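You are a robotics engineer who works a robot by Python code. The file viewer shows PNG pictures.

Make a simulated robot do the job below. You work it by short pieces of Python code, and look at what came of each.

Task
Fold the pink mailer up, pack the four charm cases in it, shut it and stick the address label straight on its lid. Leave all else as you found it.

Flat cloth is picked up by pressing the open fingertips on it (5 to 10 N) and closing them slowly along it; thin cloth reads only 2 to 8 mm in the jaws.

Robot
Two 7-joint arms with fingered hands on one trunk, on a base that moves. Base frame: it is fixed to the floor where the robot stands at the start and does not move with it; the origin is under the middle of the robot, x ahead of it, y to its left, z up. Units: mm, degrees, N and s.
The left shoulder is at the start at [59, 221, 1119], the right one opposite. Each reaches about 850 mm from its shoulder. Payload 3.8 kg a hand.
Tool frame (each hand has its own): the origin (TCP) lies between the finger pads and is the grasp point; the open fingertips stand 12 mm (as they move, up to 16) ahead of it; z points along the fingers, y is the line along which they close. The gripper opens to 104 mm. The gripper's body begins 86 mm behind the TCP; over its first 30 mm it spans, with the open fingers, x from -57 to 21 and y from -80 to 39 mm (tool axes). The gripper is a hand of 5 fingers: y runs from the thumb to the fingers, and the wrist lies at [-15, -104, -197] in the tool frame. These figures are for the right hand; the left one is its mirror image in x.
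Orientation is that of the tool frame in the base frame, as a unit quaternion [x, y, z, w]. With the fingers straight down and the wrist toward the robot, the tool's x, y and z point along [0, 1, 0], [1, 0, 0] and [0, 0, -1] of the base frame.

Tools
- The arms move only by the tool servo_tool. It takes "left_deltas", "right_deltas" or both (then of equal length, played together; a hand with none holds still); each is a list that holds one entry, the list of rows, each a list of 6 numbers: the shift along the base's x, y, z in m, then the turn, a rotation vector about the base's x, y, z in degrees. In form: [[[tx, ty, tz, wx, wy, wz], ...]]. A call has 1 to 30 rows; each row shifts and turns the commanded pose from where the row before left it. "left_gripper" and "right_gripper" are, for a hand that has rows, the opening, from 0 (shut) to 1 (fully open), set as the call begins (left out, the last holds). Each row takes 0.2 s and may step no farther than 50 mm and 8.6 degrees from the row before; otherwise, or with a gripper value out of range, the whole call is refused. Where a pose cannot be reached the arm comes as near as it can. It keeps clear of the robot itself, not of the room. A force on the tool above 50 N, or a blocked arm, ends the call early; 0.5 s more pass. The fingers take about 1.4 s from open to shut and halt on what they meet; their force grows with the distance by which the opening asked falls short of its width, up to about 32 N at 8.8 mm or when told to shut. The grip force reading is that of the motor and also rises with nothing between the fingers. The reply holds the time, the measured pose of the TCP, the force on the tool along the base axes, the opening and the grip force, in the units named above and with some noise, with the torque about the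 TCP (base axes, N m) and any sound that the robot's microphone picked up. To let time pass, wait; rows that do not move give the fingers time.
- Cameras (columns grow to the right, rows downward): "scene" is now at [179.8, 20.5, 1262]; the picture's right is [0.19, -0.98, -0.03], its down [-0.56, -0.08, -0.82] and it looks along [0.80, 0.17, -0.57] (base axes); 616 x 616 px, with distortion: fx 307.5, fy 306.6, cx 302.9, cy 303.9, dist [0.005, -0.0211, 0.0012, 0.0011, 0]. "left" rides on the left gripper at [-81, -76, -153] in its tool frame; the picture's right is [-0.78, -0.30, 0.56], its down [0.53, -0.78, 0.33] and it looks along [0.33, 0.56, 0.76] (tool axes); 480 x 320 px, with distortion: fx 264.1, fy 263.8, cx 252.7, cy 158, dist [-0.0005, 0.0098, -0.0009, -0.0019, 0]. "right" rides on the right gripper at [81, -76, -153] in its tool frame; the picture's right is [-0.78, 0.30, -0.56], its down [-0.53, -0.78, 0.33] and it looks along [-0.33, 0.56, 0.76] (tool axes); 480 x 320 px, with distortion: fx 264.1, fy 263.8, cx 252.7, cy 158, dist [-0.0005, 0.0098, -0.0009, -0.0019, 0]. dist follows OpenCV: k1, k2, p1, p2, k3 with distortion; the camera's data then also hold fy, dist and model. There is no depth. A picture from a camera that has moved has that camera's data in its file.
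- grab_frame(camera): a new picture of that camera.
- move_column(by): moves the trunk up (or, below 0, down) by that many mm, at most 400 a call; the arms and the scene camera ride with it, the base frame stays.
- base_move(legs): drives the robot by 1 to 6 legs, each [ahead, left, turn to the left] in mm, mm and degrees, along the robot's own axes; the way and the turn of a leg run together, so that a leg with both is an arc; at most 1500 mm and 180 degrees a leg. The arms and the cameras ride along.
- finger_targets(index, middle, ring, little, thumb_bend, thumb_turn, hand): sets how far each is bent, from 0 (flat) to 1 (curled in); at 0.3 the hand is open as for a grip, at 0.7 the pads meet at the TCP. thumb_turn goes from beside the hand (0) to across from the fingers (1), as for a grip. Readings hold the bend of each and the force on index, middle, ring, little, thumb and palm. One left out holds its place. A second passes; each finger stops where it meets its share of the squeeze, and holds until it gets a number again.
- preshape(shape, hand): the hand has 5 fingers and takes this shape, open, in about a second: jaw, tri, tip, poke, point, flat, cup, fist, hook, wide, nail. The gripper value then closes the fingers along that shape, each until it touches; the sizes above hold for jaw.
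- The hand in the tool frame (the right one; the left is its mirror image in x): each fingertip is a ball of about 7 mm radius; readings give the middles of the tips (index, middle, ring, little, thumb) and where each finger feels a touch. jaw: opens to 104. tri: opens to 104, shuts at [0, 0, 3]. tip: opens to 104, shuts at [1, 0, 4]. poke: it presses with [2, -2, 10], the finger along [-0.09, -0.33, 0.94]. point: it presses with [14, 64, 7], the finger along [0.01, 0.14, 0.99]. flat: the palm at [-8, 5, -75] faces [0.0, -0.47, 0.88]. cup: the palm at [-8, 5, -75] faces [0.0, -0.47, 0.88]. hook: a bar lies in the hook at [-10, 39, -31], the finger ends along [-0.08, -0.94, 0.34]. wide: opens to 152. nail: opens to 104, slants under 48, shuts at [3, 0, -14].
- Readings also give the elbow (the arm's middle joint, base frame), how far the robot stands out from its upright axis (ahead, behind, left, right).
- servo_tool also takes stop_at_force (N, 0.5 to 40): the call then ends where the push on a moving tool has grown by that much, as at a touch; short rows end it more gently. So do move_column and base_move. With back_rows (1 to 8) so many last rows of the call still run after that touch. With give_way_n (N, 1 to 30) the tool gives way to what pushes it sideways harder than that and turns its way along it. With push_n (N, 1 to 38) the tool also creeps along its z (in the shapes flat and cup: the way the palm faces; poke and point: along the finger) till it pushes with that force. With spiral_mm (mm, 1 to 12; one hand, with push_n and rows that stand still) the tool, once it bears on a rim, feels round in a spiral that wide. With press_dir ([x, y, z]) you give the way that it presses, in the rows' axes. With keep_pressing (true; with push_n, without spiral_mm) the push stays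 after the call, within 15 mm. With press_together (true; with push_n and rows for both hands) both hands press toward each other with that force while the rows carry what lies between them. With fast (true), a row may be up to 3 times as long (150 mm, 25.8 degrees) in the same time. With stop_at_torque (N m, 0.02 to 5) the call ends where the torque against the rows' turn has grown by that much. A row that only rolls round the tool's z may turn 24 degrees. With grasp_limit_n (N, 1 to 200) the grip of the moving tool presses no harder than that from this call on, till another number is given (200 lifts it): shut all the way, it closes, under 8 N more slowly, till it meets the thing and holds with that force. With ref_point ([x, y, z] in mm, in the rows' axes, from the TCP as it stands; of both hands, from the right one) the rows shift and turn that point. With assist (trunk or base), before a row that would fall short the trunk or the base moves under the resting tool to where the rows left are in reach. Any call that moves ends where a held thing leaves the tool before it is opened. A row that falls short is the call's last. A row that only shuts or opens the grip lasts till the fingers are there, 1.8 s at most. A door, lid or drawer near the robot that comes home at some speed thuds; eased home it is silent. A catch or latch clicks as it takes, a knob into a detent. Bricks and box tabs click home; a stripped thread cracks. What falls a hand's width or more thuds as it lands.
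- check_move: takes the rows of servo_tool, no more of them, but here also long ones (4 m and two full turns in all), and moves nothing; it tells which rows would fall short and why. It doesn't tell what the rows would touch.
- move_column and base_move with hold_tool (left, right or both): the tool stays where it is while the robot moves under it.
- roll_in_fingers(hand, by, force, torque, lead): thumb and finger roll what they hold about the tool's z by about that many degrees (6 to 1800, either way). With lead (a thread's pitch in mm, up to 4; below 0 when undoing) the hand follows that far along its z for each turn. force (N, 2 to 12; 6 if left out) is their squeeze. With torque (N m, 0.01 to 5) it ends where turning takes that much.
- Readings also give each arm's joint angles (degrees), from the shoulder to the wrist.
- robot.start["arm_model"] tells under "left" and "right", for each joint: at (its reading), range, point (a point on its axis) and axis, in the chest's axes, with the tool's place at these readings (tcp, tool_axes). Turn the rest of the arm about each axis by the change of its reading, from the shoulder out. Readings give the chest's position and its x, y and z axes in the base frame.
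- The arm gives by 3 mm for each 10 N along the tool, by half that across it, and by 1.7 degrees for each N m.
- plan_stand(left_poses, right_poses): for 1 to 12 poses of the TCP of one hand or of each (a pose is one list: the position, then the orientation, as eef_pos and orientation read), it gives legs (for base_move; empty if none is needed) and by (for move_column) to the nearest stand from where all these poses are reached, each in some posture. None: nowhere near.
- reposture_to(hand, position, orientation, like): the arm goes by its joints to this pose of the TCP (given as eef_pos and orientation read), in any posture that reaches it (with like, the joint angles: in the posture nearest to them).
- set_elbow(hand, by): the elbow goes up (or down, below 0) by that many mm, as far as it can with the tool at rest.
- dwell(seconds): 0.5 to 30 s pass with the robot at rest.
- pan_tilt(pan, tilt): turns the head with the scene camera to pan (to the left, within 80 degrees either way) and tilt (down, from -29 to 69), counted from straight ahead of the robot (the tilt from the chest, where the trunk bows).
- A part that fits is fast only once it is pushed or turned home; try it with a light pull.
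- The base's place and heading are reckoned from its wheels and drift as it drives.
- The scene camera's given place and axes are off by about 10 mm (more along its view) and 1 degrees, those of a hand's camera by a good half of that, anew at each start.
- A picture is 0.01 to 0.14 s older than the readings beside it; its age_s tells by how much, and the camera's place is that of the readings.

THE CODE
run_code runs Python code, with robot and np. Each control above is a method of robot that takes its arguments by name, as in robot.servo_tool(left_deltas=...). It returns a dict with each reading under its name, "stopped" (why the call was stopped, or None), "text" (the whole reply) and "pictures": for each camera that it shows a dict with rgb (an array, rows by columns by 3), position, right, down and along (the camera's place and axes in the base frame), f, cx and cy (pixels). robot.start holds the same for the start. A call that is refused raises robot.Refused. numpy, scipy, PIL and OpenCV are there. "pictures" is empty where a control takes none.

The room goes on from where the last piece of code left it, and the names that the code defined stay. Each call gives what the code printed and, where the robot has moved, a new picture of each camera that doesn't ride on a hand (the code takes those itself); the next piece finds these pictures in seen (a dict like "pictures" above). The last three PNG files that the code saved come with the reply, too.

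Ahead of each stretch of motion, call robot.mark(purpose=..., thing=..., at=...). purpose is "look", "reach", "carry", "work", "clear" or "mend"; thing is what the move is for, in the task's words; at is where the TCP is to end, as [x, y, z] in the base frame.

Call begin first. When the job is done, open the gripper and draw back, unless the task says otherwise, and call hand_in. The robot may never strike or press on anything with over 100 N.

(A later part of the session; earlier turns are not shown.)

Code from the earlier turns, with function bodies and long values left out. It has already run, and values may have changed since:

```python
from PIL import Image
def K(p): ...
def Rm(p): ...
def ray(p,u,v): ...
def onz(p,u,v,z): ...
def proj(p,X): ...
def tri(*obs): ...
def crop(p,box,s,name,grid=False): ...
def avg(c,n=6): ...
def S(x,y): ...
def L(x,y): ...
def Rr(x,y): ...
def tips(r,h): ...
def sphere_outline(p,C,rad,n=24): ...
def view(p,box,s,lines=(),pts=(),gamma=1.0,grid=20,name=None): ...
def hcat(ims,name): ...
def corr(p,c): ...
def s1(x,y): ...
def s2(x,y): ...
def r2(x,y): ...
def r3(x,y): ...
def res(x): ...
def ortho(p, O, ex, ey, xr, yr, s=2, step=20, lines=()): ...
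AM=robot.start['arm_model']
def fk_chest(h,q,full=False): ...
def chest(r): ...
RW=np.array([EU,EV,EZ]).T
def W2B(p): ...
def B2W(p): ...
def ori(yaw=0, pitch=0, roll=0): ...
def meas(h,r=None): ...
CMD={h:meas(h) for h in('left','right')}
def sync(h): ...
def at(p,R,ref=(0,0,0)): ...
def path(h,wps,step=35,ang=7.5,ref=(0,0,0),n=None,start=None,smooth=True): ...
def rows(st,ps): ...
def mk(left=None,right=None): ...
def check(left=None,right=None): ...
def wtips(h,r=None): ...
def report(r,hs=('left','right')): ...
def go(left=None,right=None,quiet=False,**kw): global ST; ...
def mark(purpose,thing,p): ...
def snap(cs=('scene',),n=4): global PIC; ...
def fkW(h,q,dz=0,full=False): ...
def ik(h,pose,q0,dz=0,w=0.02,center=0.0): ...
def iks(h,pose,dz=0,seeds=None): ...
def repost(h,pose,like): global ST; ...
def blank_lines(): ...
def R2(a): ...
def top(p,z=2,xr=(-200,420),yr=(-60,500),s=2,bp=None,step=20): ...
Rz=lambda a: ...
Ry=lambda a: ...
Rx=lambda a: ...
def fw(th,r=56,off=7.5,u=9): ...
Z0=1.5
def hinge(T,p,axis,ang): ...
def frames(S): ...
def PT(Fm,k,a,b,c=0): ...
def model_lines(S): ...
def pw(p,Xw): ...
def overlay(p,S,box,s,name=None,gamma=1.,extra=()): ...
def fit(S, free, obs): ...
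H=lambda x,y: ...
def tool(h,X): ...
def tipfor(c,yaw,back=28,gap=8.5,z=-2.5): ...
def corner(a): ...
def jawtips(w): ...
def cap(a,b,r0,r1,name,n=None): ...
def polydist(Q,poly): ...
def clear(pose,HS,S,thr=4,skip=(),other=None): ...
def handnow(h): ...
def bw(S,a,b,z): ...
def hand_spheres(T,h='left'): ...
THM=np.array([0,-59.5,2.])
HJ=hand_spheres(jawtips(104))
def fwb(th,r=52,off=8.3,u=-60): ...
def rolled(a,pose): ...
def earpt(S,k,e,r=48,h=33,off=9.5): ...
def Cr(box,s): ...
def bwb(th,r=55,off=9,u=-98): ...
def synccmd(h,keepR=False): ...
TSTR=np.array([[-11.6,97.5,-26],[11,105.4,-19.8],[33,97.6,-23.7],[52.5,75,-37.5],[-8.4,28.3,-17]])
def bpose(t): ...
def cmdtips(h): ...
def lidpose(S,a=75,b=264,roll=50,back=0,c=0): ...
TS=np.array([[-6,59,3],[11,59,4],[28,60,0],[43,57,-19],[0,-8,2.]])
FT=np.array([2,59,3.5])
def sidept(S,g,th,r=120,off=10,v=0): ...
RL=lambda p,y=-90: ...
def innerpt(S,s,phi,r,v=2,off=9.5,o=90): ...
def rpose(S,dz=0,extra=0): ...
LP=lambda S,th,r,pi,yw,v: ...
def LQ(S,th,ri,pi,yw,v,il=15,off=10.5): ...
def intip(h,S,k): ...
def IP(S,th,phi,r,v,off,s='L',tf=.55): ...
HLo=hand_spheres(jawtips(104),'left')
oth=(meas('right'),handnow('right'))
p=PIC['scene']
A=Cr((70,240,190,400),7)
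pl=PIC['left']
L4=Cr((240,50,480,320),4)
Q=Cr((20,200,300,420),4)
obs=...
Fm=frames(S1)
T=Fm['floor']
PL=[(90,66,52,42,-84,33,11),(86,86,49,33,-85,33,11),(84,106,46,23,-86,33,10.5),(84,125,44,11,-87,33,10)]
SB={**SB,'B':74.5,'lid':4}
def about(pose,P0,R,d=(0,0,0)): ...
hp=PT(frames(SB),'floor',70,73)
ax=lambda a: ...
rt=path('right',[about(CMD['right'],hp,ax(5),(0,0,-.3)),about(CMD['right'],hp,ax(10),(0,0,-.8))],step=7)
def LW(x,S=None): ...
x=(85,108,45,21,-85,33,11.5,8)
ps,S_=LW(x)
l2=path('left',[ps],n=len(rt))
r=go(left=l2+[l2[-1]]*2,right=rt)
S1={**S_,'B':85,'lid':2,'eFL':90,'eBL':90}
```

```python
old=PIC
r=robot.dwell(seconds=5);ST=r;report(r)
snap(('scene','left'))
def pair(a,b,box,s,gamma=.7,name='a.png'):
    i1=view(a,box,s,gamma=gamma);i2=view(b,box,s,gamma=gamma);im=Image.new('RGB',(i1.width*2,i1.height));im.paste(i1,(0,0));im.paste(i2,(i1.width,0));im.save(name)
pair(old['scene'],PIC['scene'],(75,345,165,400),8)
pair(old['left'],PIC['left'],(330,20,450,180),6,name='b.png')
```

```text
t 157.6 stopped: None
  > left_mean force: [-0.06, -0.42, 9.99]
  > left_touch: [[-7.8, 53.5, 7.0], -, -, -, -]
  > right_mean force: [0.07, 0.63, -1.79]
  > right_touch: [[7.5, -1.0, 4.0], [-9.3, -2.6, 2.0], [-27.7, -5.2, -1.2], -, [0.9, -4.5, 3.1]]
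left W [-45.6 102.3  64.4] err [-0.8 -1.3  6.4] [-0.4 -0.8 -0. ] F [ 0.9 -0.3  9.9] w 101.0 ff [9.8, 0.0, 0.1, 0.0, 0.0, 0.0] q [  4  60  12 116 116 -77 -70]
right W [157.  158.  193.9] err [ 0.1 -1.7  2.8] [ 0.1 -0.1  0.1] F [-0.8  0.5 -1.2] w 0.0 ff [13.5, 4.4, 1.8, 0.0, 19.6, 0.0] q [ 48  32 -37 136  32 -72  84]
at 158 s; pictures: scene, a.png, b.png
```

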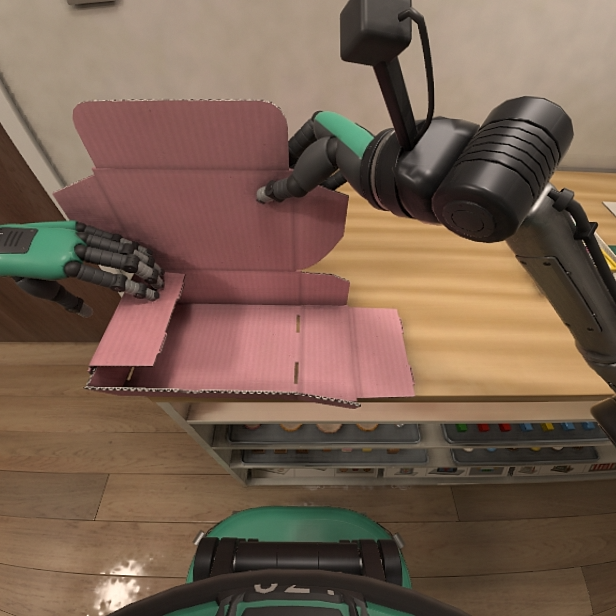

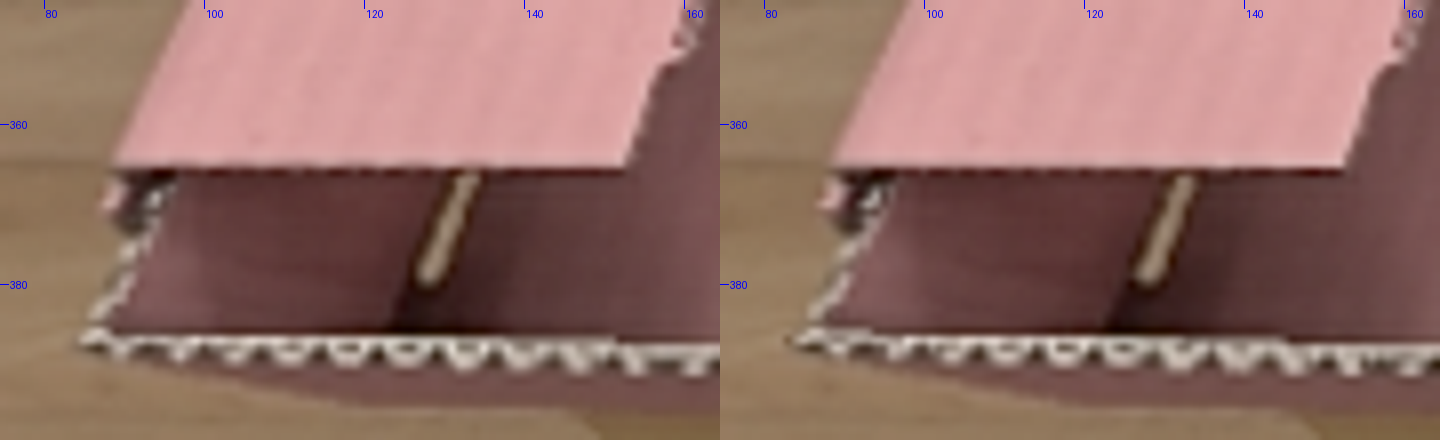

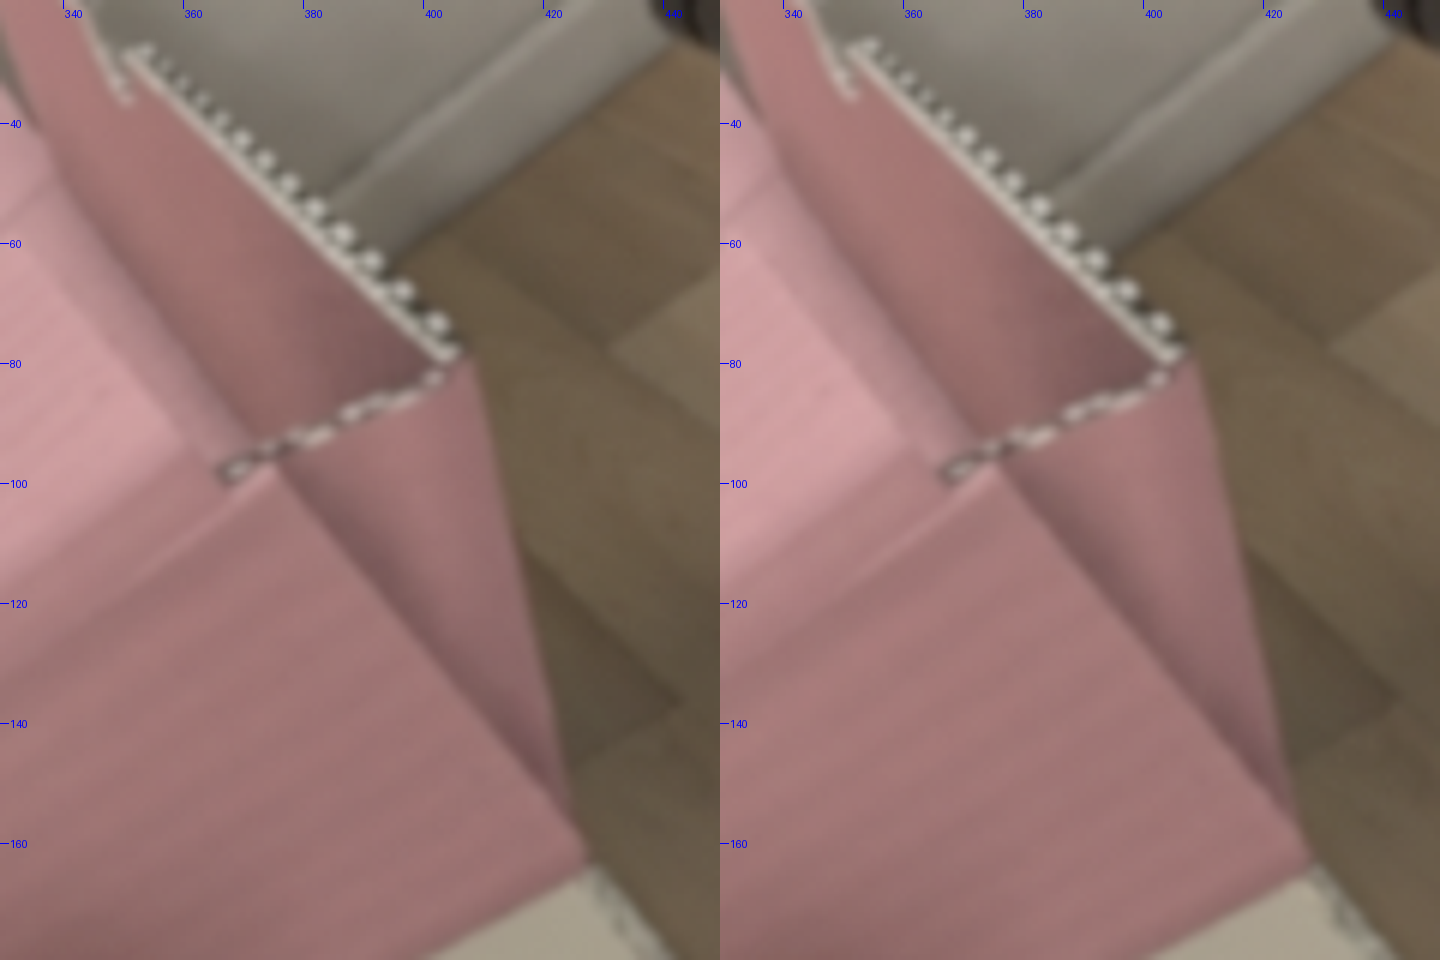

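```python
view(PIC['scene'],(75,330,175,400),13,name='a.png',gamma=.55,grid=10)
view(PIC['left'],(300,30,440,180),8,name='b.png',gamma=.7,grid=10)
print(TSTR, TS, THM, HJ if not isinstance(HJ,tuple) else 'HJ')
```

```text
[[-11.6  97.5 -26. ]
 [ 11.  105.4 -19.8]
 [ 33.   97.6 -23.7]
 [ 52.5  75.  -37.5]
 [ -8.4  28.3 -17. ]] [[ -6.  59.   3.]
 [ 11.  59.   4.]
 [ 28.  60.   0.]
 [ 43.  57. -19.]
 [  0.  -8.   2.]] [  0.  -59.5   2. ] HJ
at 158 s; pictures: a.png, b.png
```

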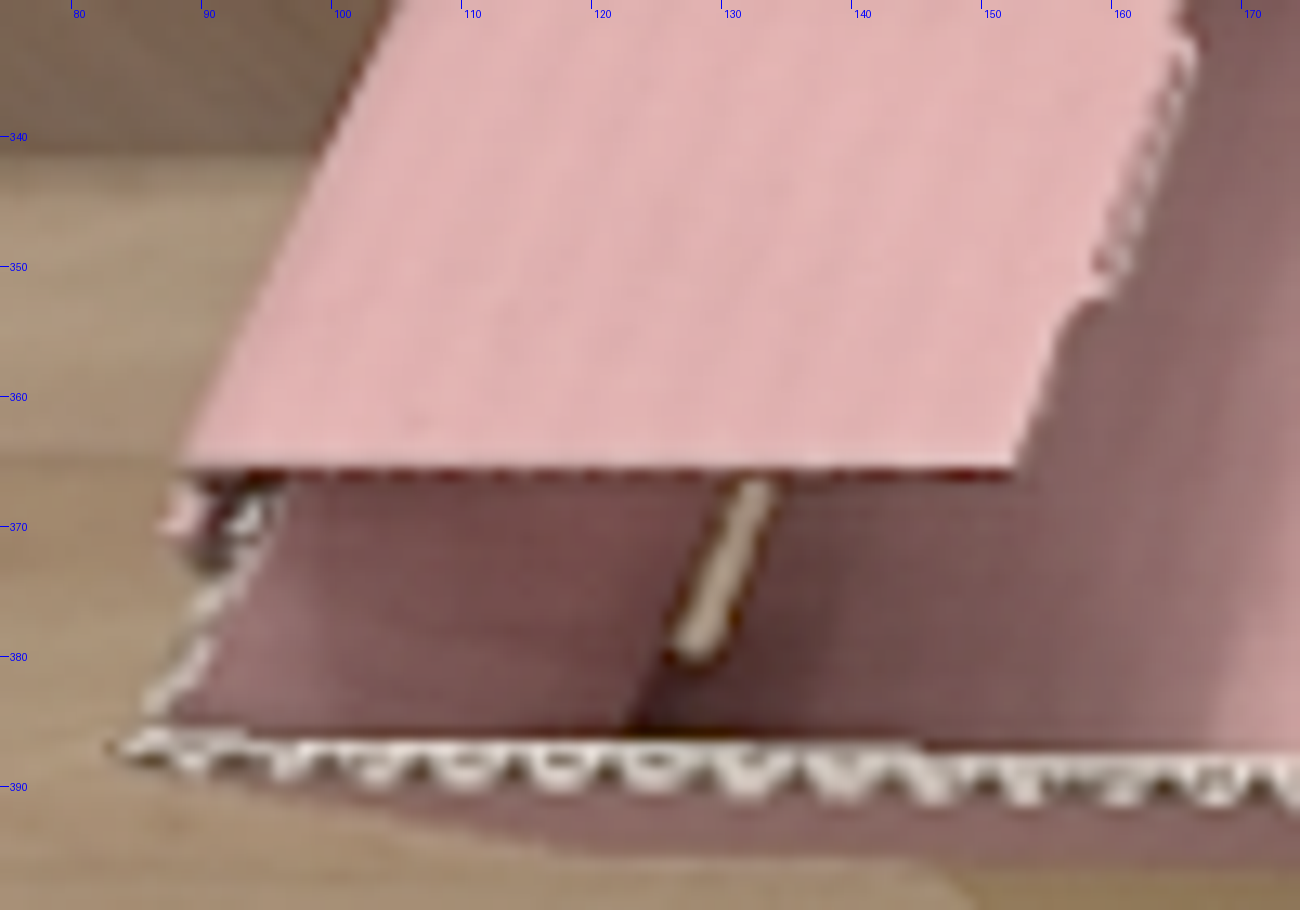

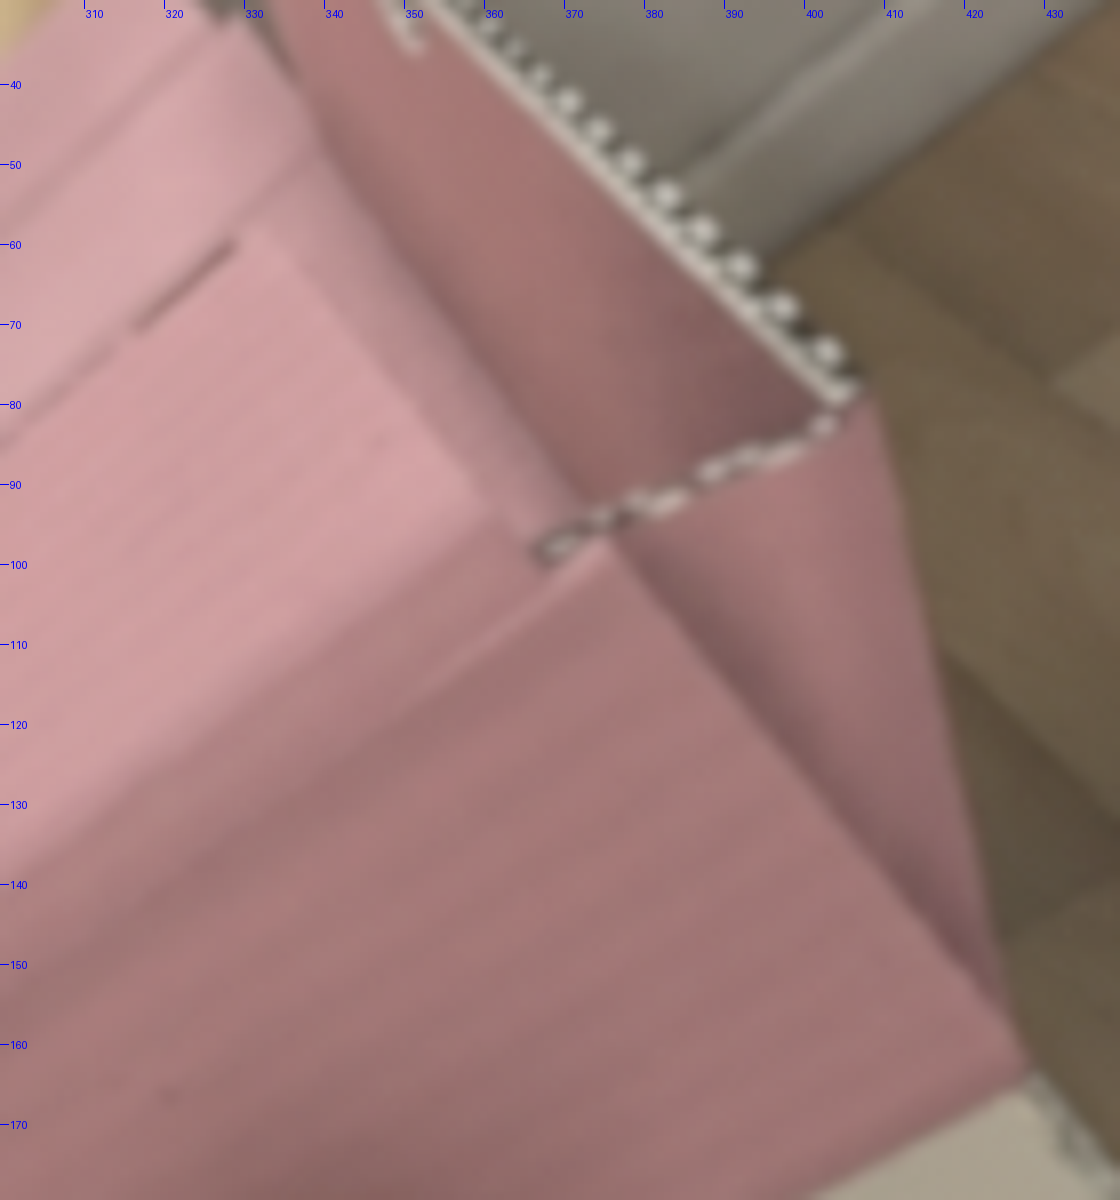

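```python
p=PIC['scene'];pl=PIC['left'];A=Cr((75,330,175,400),13);L8=Cr((300,30,440,180),8)
obs=[(p,'floor',-109,-55,*A(693,655)),(p,'floor',109,55,*Q(1113,455)),(p,'floor',109,-55,*Q(1106,726)),
(p,'iL',-257.5,-68,*A(1017,470)),(p,'iL',-191.5,-71.5,*A(190,472)),(p,'oL',-185,-75,*A(172,528)),(p,'F',-112.5,-142.5,*A(135,748)),(p,'oL',-115.5,-75,*A(600,850)),
(p,'iL',-257.5,68,*Cr((70,240,190,400),7)(801,240)),
(pl,'iL',-257.5,-68,*L8(258,243)),(pl,'iL',-191.5,-71.5,*L8(492,512)),(pl,'oL',-185,-75,*L8(610,540)),(pl,'F',-112.5,-142.5,*L8(852,380)),(pl,'oL',-115.5,-75,*L8(1028,1070))]
S1=fit({**S1,'tL':5,'iL':87,'oL':91},['u','v','rot','F','iL','tL','oL'],obs)
for e in(92,98,104):
    Fm=frames({**S1,'eFL':e});print(e,pw(p,PT(Fm,'eFL',-135,-139.3)),pw(p,PT(Fm,'eFL',-112.5,-140.5)))
print(A(275,485))
overlay(PIC['scene'],{**S1,'eFL':100},(75,330,175,400),13,'a.png',gamma=.55)
overlay(PIC['left'],{**S1,'eFL':100},(300,30,440,180),8,'b.png',gamma=.7)
Fm=frames({**S1,'eFL':100});T=Fm['floor']
print([((PT(Fm,k,a,0)-T[:3,3])@T[:3,:3]).round(1) for k,a in(('oL',-185),('iL',-191.5),('iL',-257.5))])
print([((PT(Fm,'eFL',a,-b)-T[:3,3])@T[:3,:3]).round(1) for a,b in((-182,77),(-182,124),(-158,138))])
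print(intip('left',S1,'floor'))
```

```text
rms 1.21 {'u': 80.1, 'v': 74.7, 'rot': -0.5, 'F': 73.2, 'iL': 43.2, 'tL': 51.0, 'oL': 89.1}
92 [[ 91.72818856 366.03222557]] [[ 85.07194139 387.18111114]]
98 [[ 93.81282506 366.26274282]] [[ 85.07194139 387.18111114]]
104 [[ 95.81412376 366.71869403]] [[ 85.07194139 387.18111114]]
(95.65384615384616, 366.8076923076923)
[array([-116.6,    0. ,   69.5]), array([-111.6,    0. ,   73.7]), array([-45.7,   0. ,  69.9])]
[array([-100.4,   -8.7,   23.7]), array([-100.4,  -22.3,   68.6]), array([-104.6,  -48.9,   75.2])]
[[ -73.1   22.7   77.8]
 [ -71.4   40.2   81.7]
 [ -74.1   55.3   88.1]
 [ -83.8   66.7  106.2]
 [-180.9   24.2   38.6]]
at 158 s; pictures: a.png, b.png
```

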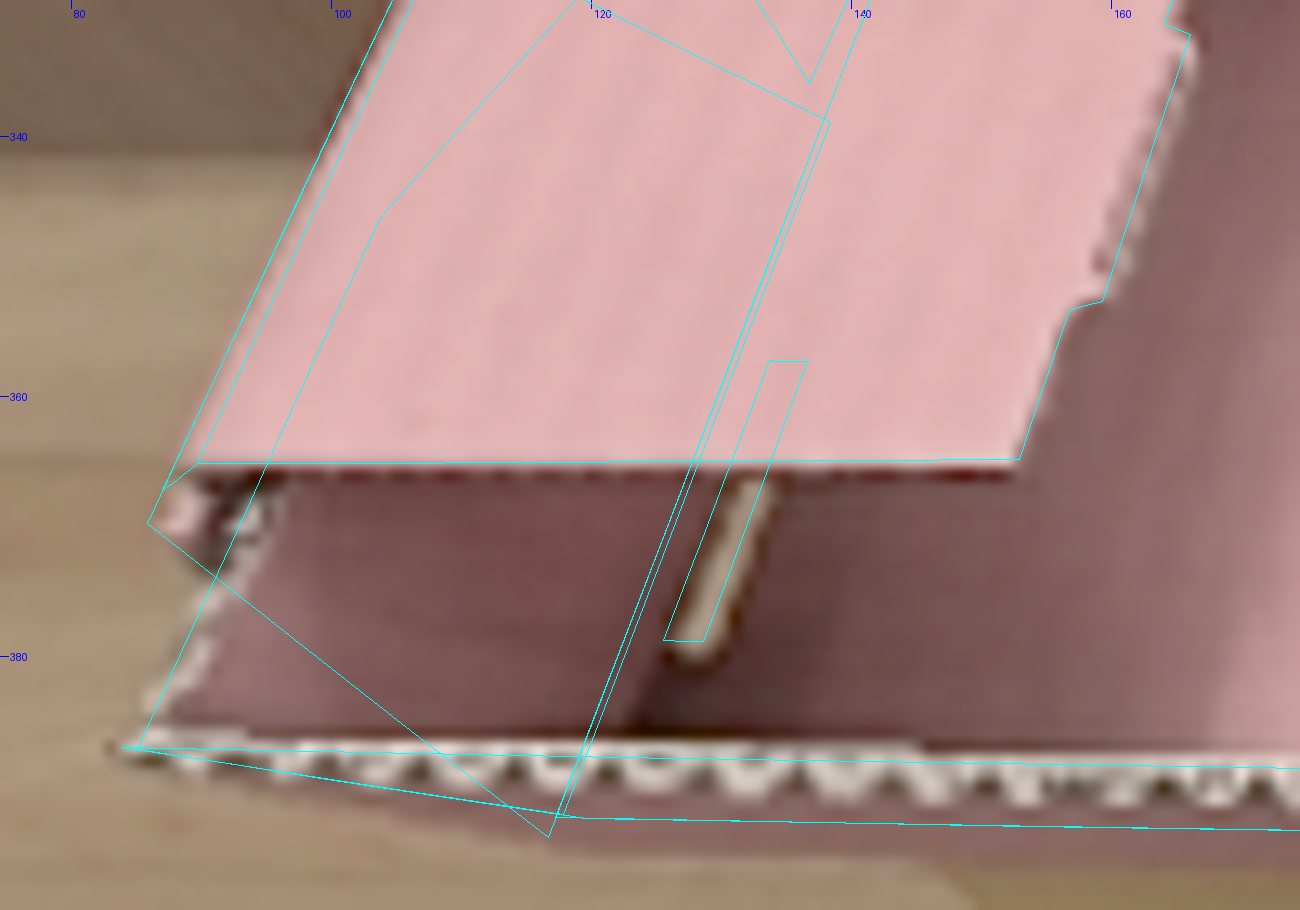

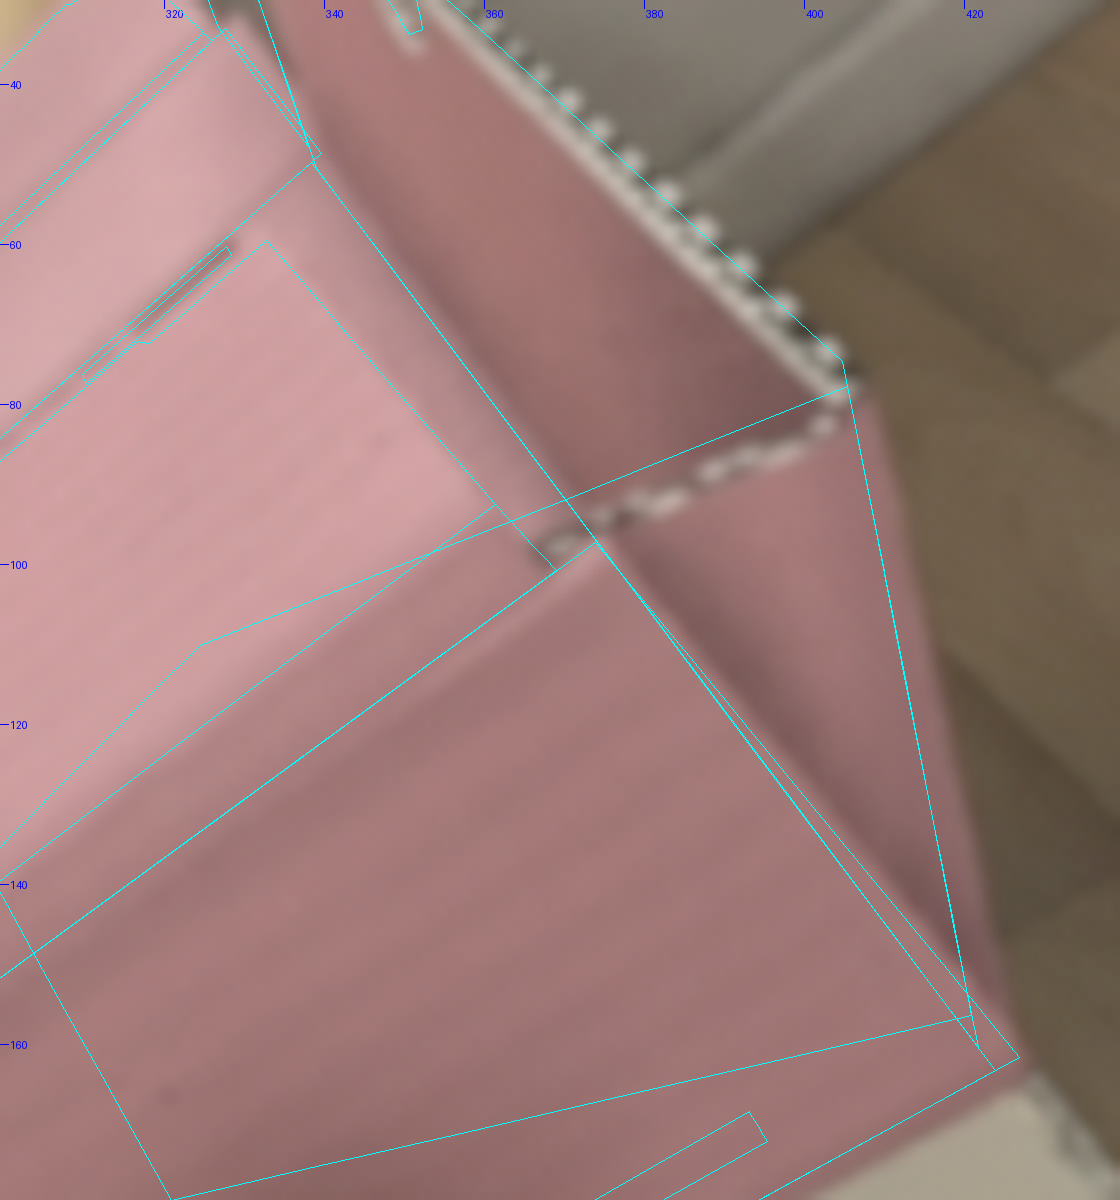

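```python
print(AM['left']['range'])
SB={**S1,'B':85,'lid':1.5,'eFL':100,'eBL':95,'tL':47,'iL':47}
qL=np.array(ST['left_joint angles'],float)
for dz in(0,100,150):
  print('dz',dz)
  for yaw,pit,z in[(-60,15,70),(-38,18,70),(-35,0,45),(-35,-15,32)]:
    pose=(bw(SB,-78,-50,z),ori(yaw,pit,0));q,e=ik('left',pose,qL,dz,w=.002,center=1.)
    print(yaw,pit,q.round(),round(e,1),'elbow',fkW('left',q,dz,True)[2][3].round())
print(fkW('left',qL,0,True)[2][0].round(), fkW('right',np.array(ST['right_joint angles']),0,True)[2][0].round())
print(ST['chest position'],ST['trunk travel left (down, up)'],ST['stands out'])
```

```text
[[-66.0, 170.0], [-23.0, 147.0], [-147.0, 147.0], [2.0, 144.0], [-164.0, 164.0], [-115.0, 115.0], [-172.0, 172.0]]
dz 0
-60 15 [-13.  43.  29. 144.  91. -78. -31.] 9.0 elbow [-239. -297.   73.]
-38 18 [-18.  42.  32. 144.  85. -70. -19.] 45.6 elbow [-235. -319.   76.]
-35 0 [ -4.  70.  12. 144.  76. -72.  11.] 32.8 elbow [-304. -236.  170.]
-35 -15 [ 34.  75. -28. 144.  73. -81.  25.] 8.0 elbow [-306. -181.  199.]
dz 100
-60 15 [-26.  37.  21. 140.  79. -66. -46.] 0.0 elbow [-214. -351.  170.]
-38 18 [-28.  14.  22. 144.  64. -67. -42.] 17.8 elbow [-109. -394.  132.]
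-35 0 [-20.  45.   6. 144.  47. -69.  -3.] 11.8 elbow [-237. -318.  177.]
-35 -15 [ 25.  75. -41. 141.  52. -66.  27.] 0.0 elbow [-306. -196.  287.]
dz 150
-60 15 [-27.  35.  15. 134.  77. -62. -53.] 0.0 elbow [-203. -360.  215.]
-38 18 [-36.  18.  16. 142.  58. -53. -42.] 0.0 elbow [-127. -420.  208.]
-35 0 [  2.  85. -34. 141.  28. -37.  40.] 0.0 elbow [-318. -223.  376.]
-35 -15 [ 17.  70. -41. 136.  44. -63.  24.] 0.0 elbow [-296. -205.  306.]
[  41. -243.  270.] [ 345. -244.  270.]
[163.9, 360.1, 1126.4] [-199.0, 257.0] [501.0, 361.0, 551.0, 424.0]
at 158 s; pictures: none, as the robot has not moved
```

```python
TJ=jawtips(104);TJ[:4]=TS[:4]
def tipsL(ty): T=TJ.copy();T[4]=[0,ty,3];return T
def ringpose(S,a,b,z,yaw,pit,roll=0): return at(bw(S,a,b,z+Z0),ori(yaw+S['rot'],pit,roll),TJ[2])
def inb(S,X):
    T=frames(S)['floor'];return (np.atleast_2d(X)-T[:3,3])@T[:3,:3]
print(inb(SB,CMD['left'][0]+TJ@CMD['left'][1].T).round(1), inb(SB,bw(SB,0,0,Z0)))
SA={**SB,'oL':89,'tL':44,'iL':44}
WA=[(-73,38,87,-74,21,5),(-71,15,86,-58,21,1),(-70,2,85,-45,21,-3),(-70,0,84,-35,22,-5)]
q=qL.copy()
for x in WA:
    ps=ringpose(SB,*x);q,e=ik('left',ps,q,200,w=.002,center=1.)
    print(x,inb(SB,ps[0]+TJ[4]@ps[1].T).round(),clear(ps,hand_spheres(TJ,'left'),SA,thr=12,other=(meas('right'),handnow('right'))),q.round(),round(e,1))
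for x,ty,S_ in[((-70,0,84,-35,22,-5),-25,{**SA,'F':87,'eFL':90}),((-73,2,67,-33,14,-3),-25,{**SA,'F':87,'eFL':90,'oL':86,'tL':57,'iL':57}),((-79,3,50,-30,6,0),-25,{**SA,'F':87,'eFL':88,'eBL':88,'oL':83,'tL':68.5,'iL':68.5})]:
    ps=ringpose(SB,*x);q,e=ik('left',ps,q,200,w=.002,center=1.);T=tipsL(ty)
    print(x,inb(SB,ps[0]+T[4]@ps[1].T).round(),clear(ps,hand_spheres(T,'left'),S_,thr=12),q.round(),round(e,1))
print(ik('right',CMD['right'],np.array(ST['right_joint angles']),200,w=.002,center=1.))
```

```text
[[ -68.9   24.    73.5]
 [ -70.    40.9   74.9]
 [ -71.9   57.1   81.3]
 [ -82.7   68.7   99.8]
 [-180.4   26.2   31.5]] [[0. 0. 0.]]
(-73, 38, 87, -74, 21, 5) [[-173.  -16.   38.]] {'iL': ('indextip', -4.1)} [-12.  43.   6. 108.  99. -65. -85.] 0.0
(-71, 15, 86, -58, 21, 1) [[-151.  -67.   39.]] {'iL': ('middletip', -3.5)} [-26.  28.  15. 121.  85. -60. -73.] 0.0
(-70, 2, 85, -45, 21, -3) [[-127.  -98.   40.]] {'F': ('thumbtip', 10.7), 'eFL': ('thumbtip', 10.7), 'iL': ('middletip', -3.5)} [-34.  19.  16. 128.  76. -54. -63.] 0.0
(-70, 0, 84, -35, 22, -5) [[-107. -109.   38.]] {'iL': ('middletip', -4.0)} [-39.  16.  13. 132.  70. -43. -56.] 0.0
(-70, 0, 84, -35, 22, -5) [[-90. -81.  51.]] {'F': ('thumbtip', -2.7), 'iL': ('middletip', -4.0)} [-39.  16.  13. 132.  70. -43. -56.] 0.0
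(-73, 2, 67, -33, 14, -3) [[-93. -82.  45.]] {'F': ('thumbtip', -1.3), 'eFL': ('thumbtip', 11.3), 'iL': ('ringtip', 0.2)} [-37.  20.  10. 134.  53. -45. -39.] 0.0
(-79, 3, 50, -30, 6, 0) [[-97. -84.  38.]] {'F': ('thumbtip', 0.6), 'eFL': ('thumbtip', 9.4), 'iL': ('ringtip', -0.1)} [-35.  27.   4. 136.  35. -47. -19.] 0.0
(array([ 17.00936679,  31.15250865, -39.32527869, 124.07911709,
        13.36384354, -41.2072283 ,  72.55892602]), 0.0021769891633269954)
at 158 s; pictures: none, as the robot has not moved
```

```python
mark('mend','pink mailer: front wall leaning out under the left fold',ringpose(SB,-70,0,88,-35,22,-5)[0])
r=robot.move_column(by=200,hold_tool='both');ST=r;report(r)
print(ST['chest position'],ST['chest axes'],ST['trunk travel left (down, up)'],ST['stands out'],ST['head pan, tilt'])
old=dict(CMD);synccmd('left',True);synccmd('right',True);print([(CMD[h][0]-old[h][0]).round(1) for h in CMD])
snap(('scene','left','right'))
overlay(PIC['scene'],SB,(40,200,420,520),3,'a.png',gamma=.8)
overlay(PIC['left'],SB,(0,0,480,320),2,'b.png')
```

```text
t 161.2 stopped: None
  > left_touch: [[-6.0, 53.9, 7.8], -, -, -, -]
  > right_touch: [[7.2, -0.7, 4.0], [-9.9, -4.0, 0.3], [-26.7, -4.7, -0.9], -, [0.9, -5.4, 2.7]]
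left W [-45.  102.   64.1] err [-0.2 -1.5  6.1] [-0.2 -0.9 -0.1] F [1.2 0.6 9.4] w 101.0 ff [9.1, 0.0, 0.1, 0.0, 0.0, 0.1] q [  6  44 -12  86 104 -74 -97]
right W [157.2 156.9 192.4] err [ 0.4 -2.8  1.3] [0.2 0.  0.2] F [0.2 0.7 3.3] w 0.0 ff [14.9, 4.0, 2.0, 0.0, 20.8, 0.0] q [ 21  35 -48 115  16 -36  80]
[117.1, 354.9, 1327.0] [[0.9921, 0.1252, -0.0096], [-0.1252, 0.9921, 0.0003], [0.0096, 0.0009, 1.0]] [-399.0, 57.0] [501.0, 361.0, 488.0, 445.0] [0.1, 42.1]
left cmd-meas [ 0.4  0.2 -4.7] resid 0.8
right cmd-meas [-0.8  2.3  0.3] resid 0.9
[array([ 0.2, -1.3,  1.4]), array([-0.4, -0.5,  1.6])]
at 161 s; pictures: scene, a.png, b.png
```

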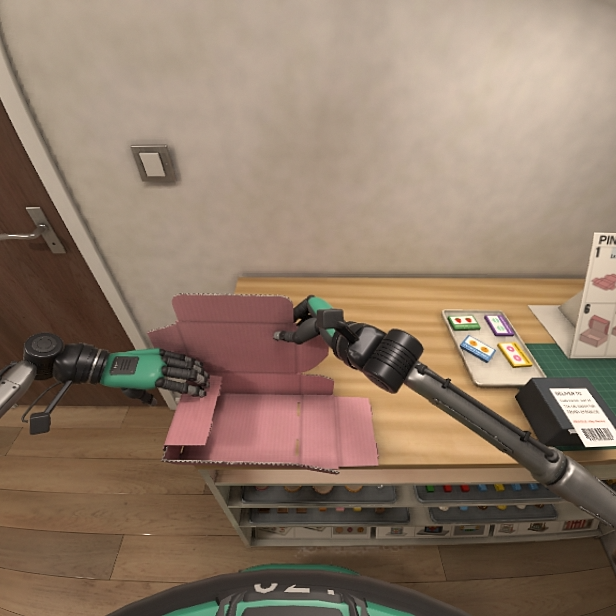

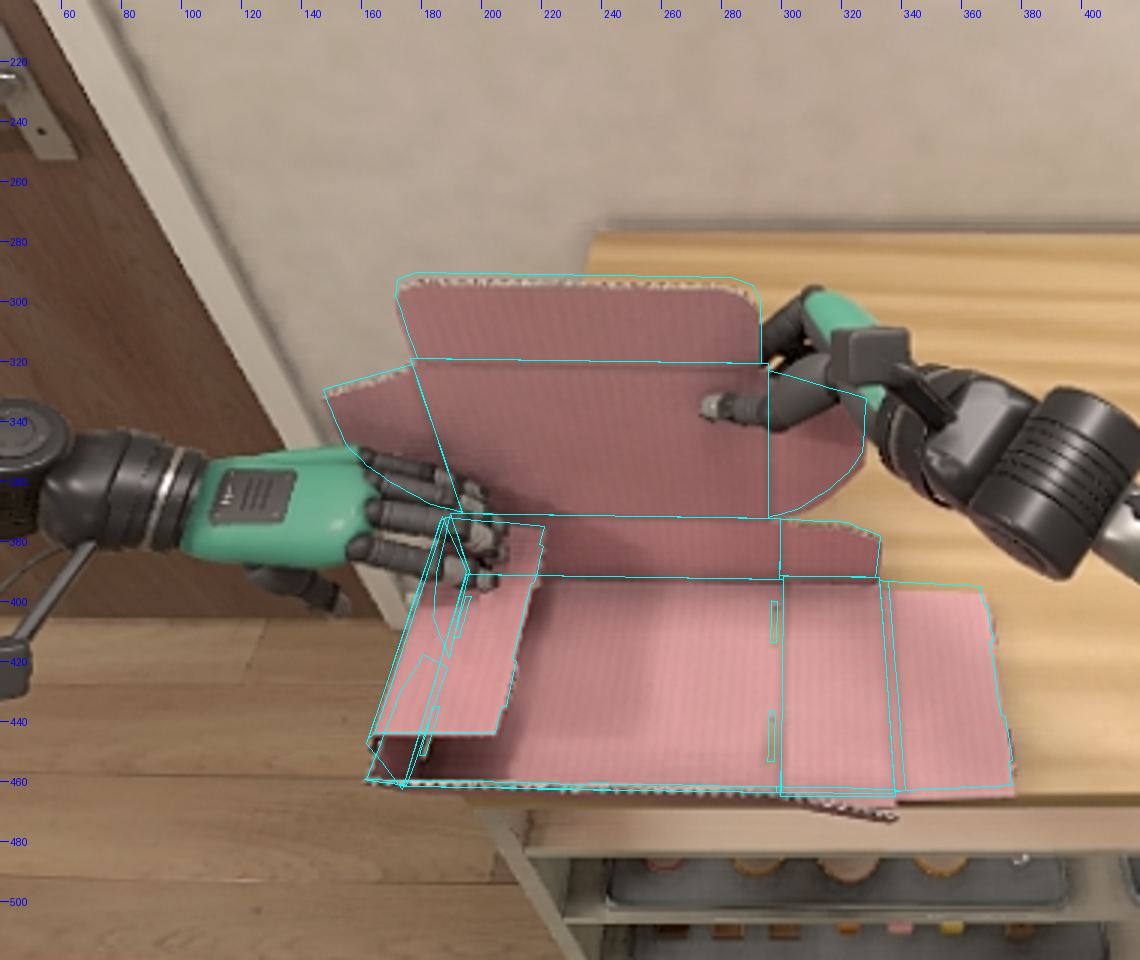

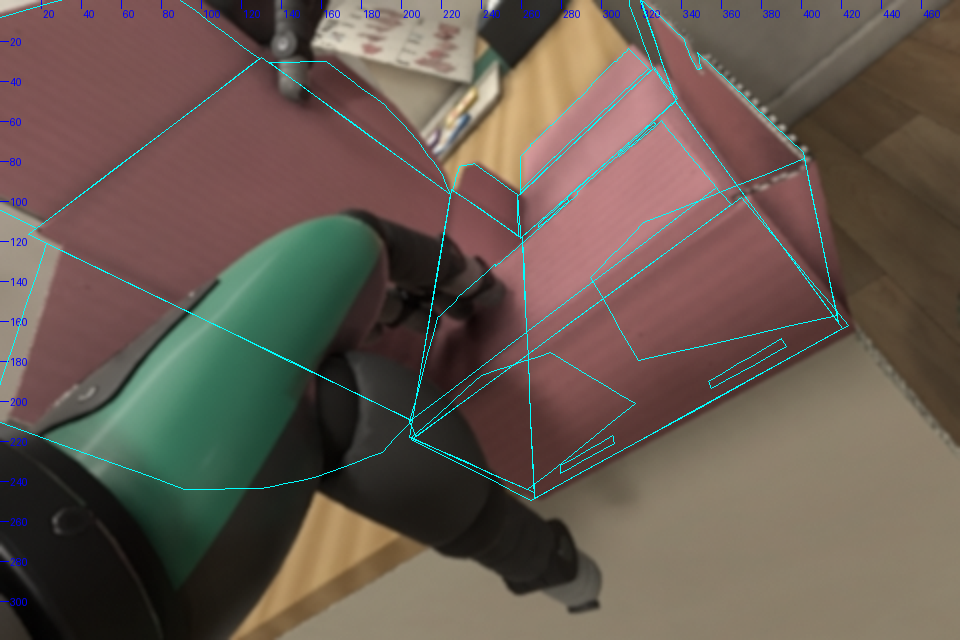

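```python
SB={**SB,'u':80.3,'v':73.8}
WA=[(-73,50,91,-81,21,6),(-73,38,90.5,-74,21,4),(-71,16,89.5,-58,21,0),(-70,3,88.5,-45,21,-3),(-70,0,88,-36,23,-5)]
l2=path('left',[ringpose(SB,*x) for x in WA],step=12,ang=5);print(len(l2))
p0,R0=CMD['right'];rt=[(p0+[0,0,-.8],R0)]
check(left=l2)
r=go(left=l2+[l2[-1]]*2,right=rt)
print(np.array(r['right_mean force'])@RW,np.array(r['left_mean force'])@RW)
snap(('scene','left'))
S1={**SB,'tL':44,'iL':44}
print(intip('left',SB,'floor'))
overlay(PIC['scene'],S1,(100,280,400,520),4,'a.png',gamma=.8)
overlay(PIC['left'],S1,(0,0,480,320),2,'b.png')
```

```text
11
CHECK every row is in reach
left fingertips at the last pose, as now bent (base frame): [[474.0, 559.0, 937.0], [487.0, 571.0, 937.0], [493.0, 586.0, 939.0], [494.0, 606.0, 954.0], [384.0, 612.0, 894.0]]
t 164.9 stopped: None
  > left_mean force: [0.41, 0.03, 1.0]
  > left_touch: [-, [14.1, 59.9, 10.8], -, -, -]
  > right_mean force: [0.57, -0.42, 3.91]
  > right_touch: [[6.3, -0.9, 4.1], [-10.2, -3.7, 1.1], [-26.3, -4.5, -1.4], -, [0.7, -5.2, 4.0]]
  > left joints allow a turn about the tool's z of: [250.0, -50.0]
  > right joints allow a turn about the tool's z of: [140.0, -330.0]
left W [ 2.1 11.1 68.1] err [ 0.6 -1.2 -0.5] [-0.3 -0.1  0.2] F [-1.   0.5  1.6] w 103.6 ff [0.1, 1.0, 0.0, 0.0, 0.0, 0.1] q [-42  40   4 126  72 -26 -42]
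right W [157.2 156.9 192.9] err [ 0.7 -2.3  1. ] [0.2 0.2 0.2] F [-0.2 -0.3  5.1] w 0.0 ff [13.3, 4.8, 2.0, 0.0, 20.1, 0.2] q [ 21  35 -48 115  16 -36  80]
[0.48991538 0.51115841 3.91      ] [0.02305606 0.41044904 1.        ]
[[ -42.1  -20.9   87.9]
 [ -56.1  -10.7   84.1]
 [ -70.2   -2.3   86.8]
 [ -88.3   -0.2  101.6]
 [-107.5 -109.    41.7]]
at 165 s; pictures: scene, a.png, b.png
```

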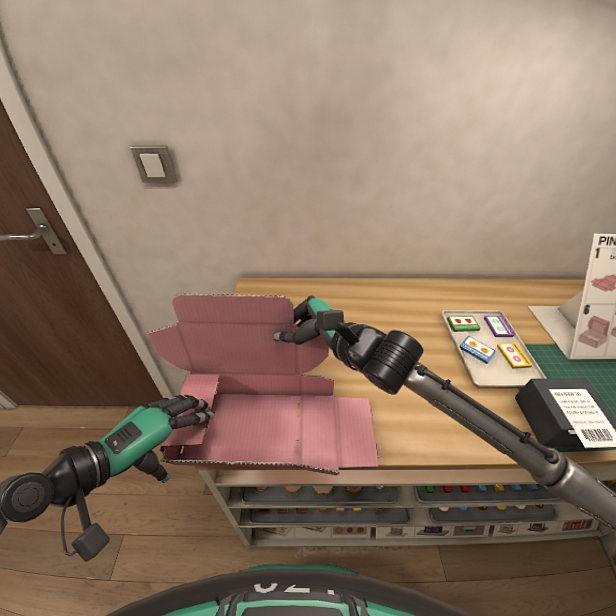

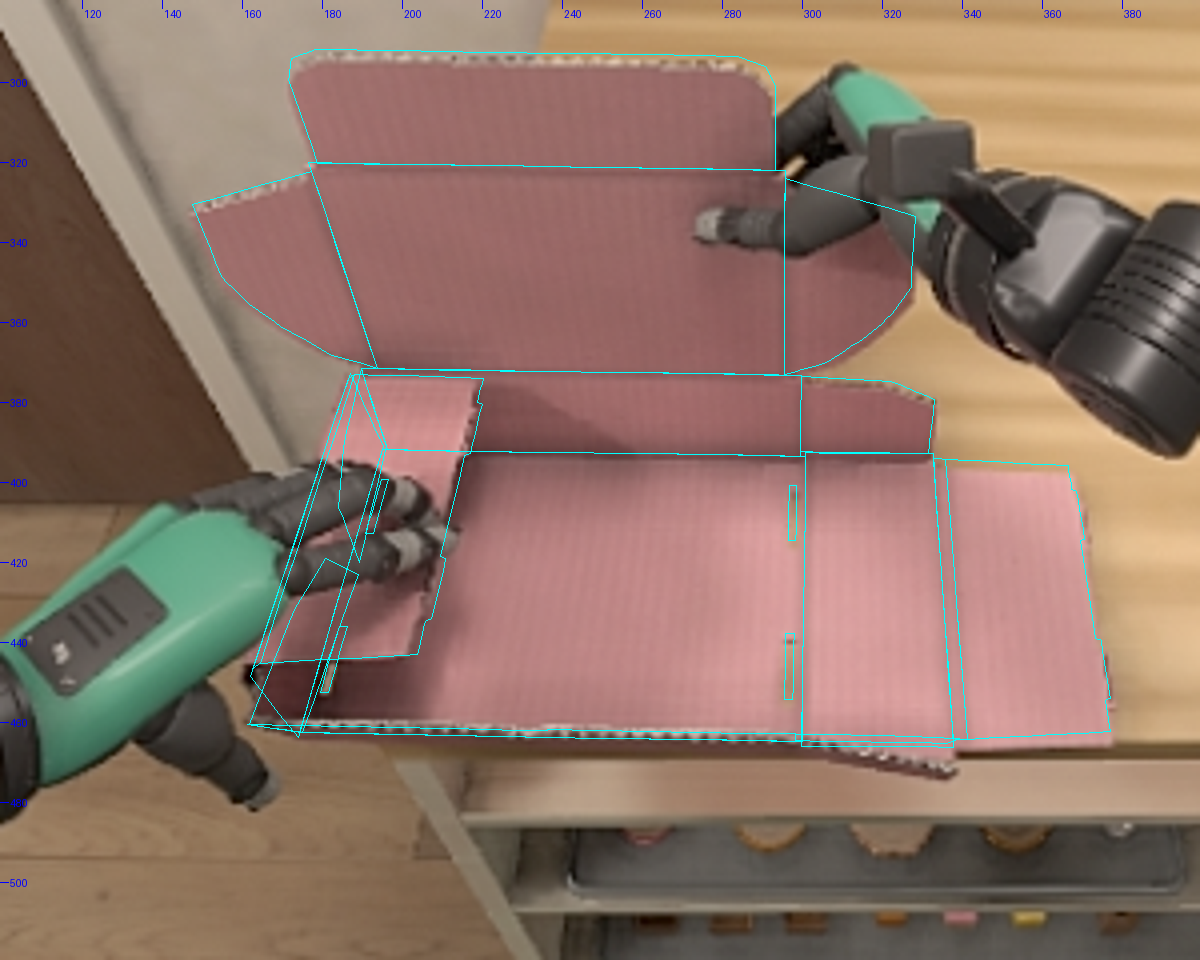

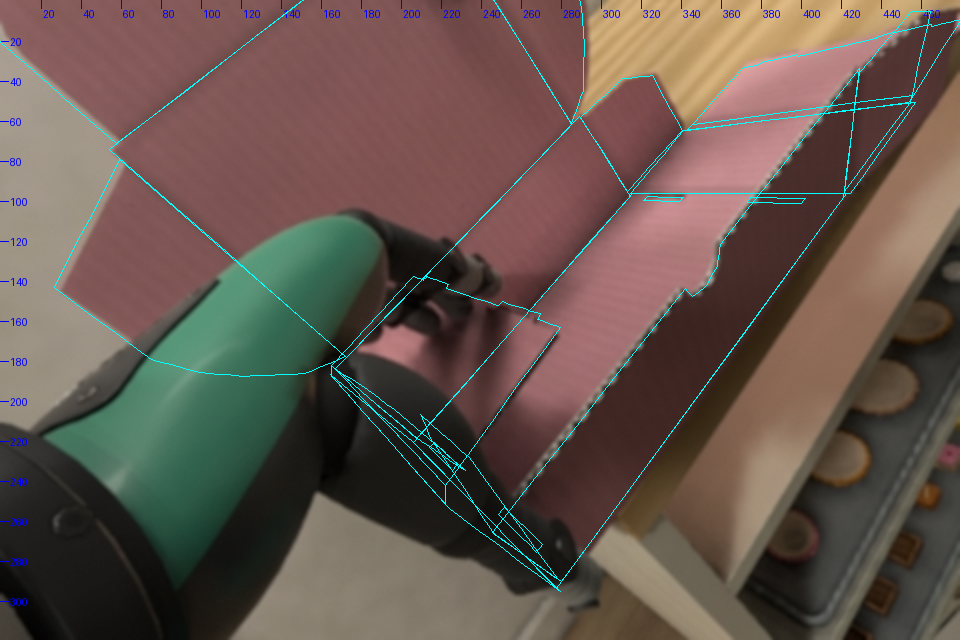

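```python
mark('work','pink mailer: front wall and left inner wall',ringpose(SB,-79,3,50,-30,6,0)[0])
r=robot.finger_targets(hand='left',thumb_bend=.55);ST=r;report(r)
print(ST['left_bend'],ST['left_fingertips']);print(intip('left',SB,'floor'))
snap(('scene','left'))
S1={**SB,'tL':44,'iL':44,'F':86,'eFL':90}
overlay(PIC['scene'],S1,(140,350,300,500),7,'a.png',gamma=.7)
overlay(PIC['left'],S1,(0,0,480,320),2,'b.png')
```

```text
t 166.2 stopped: None
  > left_mean force: [0.1, 0.17, 0.58]
  > left_touch: [-, [14.1, 59.1, 9.7], -, -, -]
  > right_mean force: [0.41, -0.71, 4.53]
  > right_touch: [[6.3, -0.4, 4.6], [-9.7, -2.8, 0.3], [-26.5, -5.0, -1.2], -, [-0.4, -5.4, 3.7]]
left W [ 1.9 11.6 68.1] err [ 0.5 -0.7 -0.5] [-0.3 -0.1  0.2] F [0.4 0.  2. ] w 64.2 ff [0.0, 0.7, 0.0, 0.0, 0.3, 0.1] q [-41  40   4 126  72 -26 -41]
right W [157.1 156.8 192.9] err [ 0.6 -2.4  1. ] [0.3 0.  0.3] F [0.2 1.1 5.1] w 0.0 ff [13.1, 4.8, 2.2, 0.0, 20.1, 0.0] q [ 21  35 -48 115  16 -36  80]
[0.3, 0.3, 0.3, 0.31, 0.58, 0.97] [[-6.2, 59.4, 2.2], [11.4, 58.6, 4.2], [27.4, 59.0, -0.3], [41.9, 57.1, -18.7], [-7.0, -21.3, 2.6]]
[[-42.2 -20.4  87.9]
 [-56.2 -10.2  84.1]
 [-70.3  -1.8  86.8]
 [-88.5   0.3 101.6]
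 [-82.5 -82.7  56.2]]
at 166 s; pictures: scene, a.png, b.png
```

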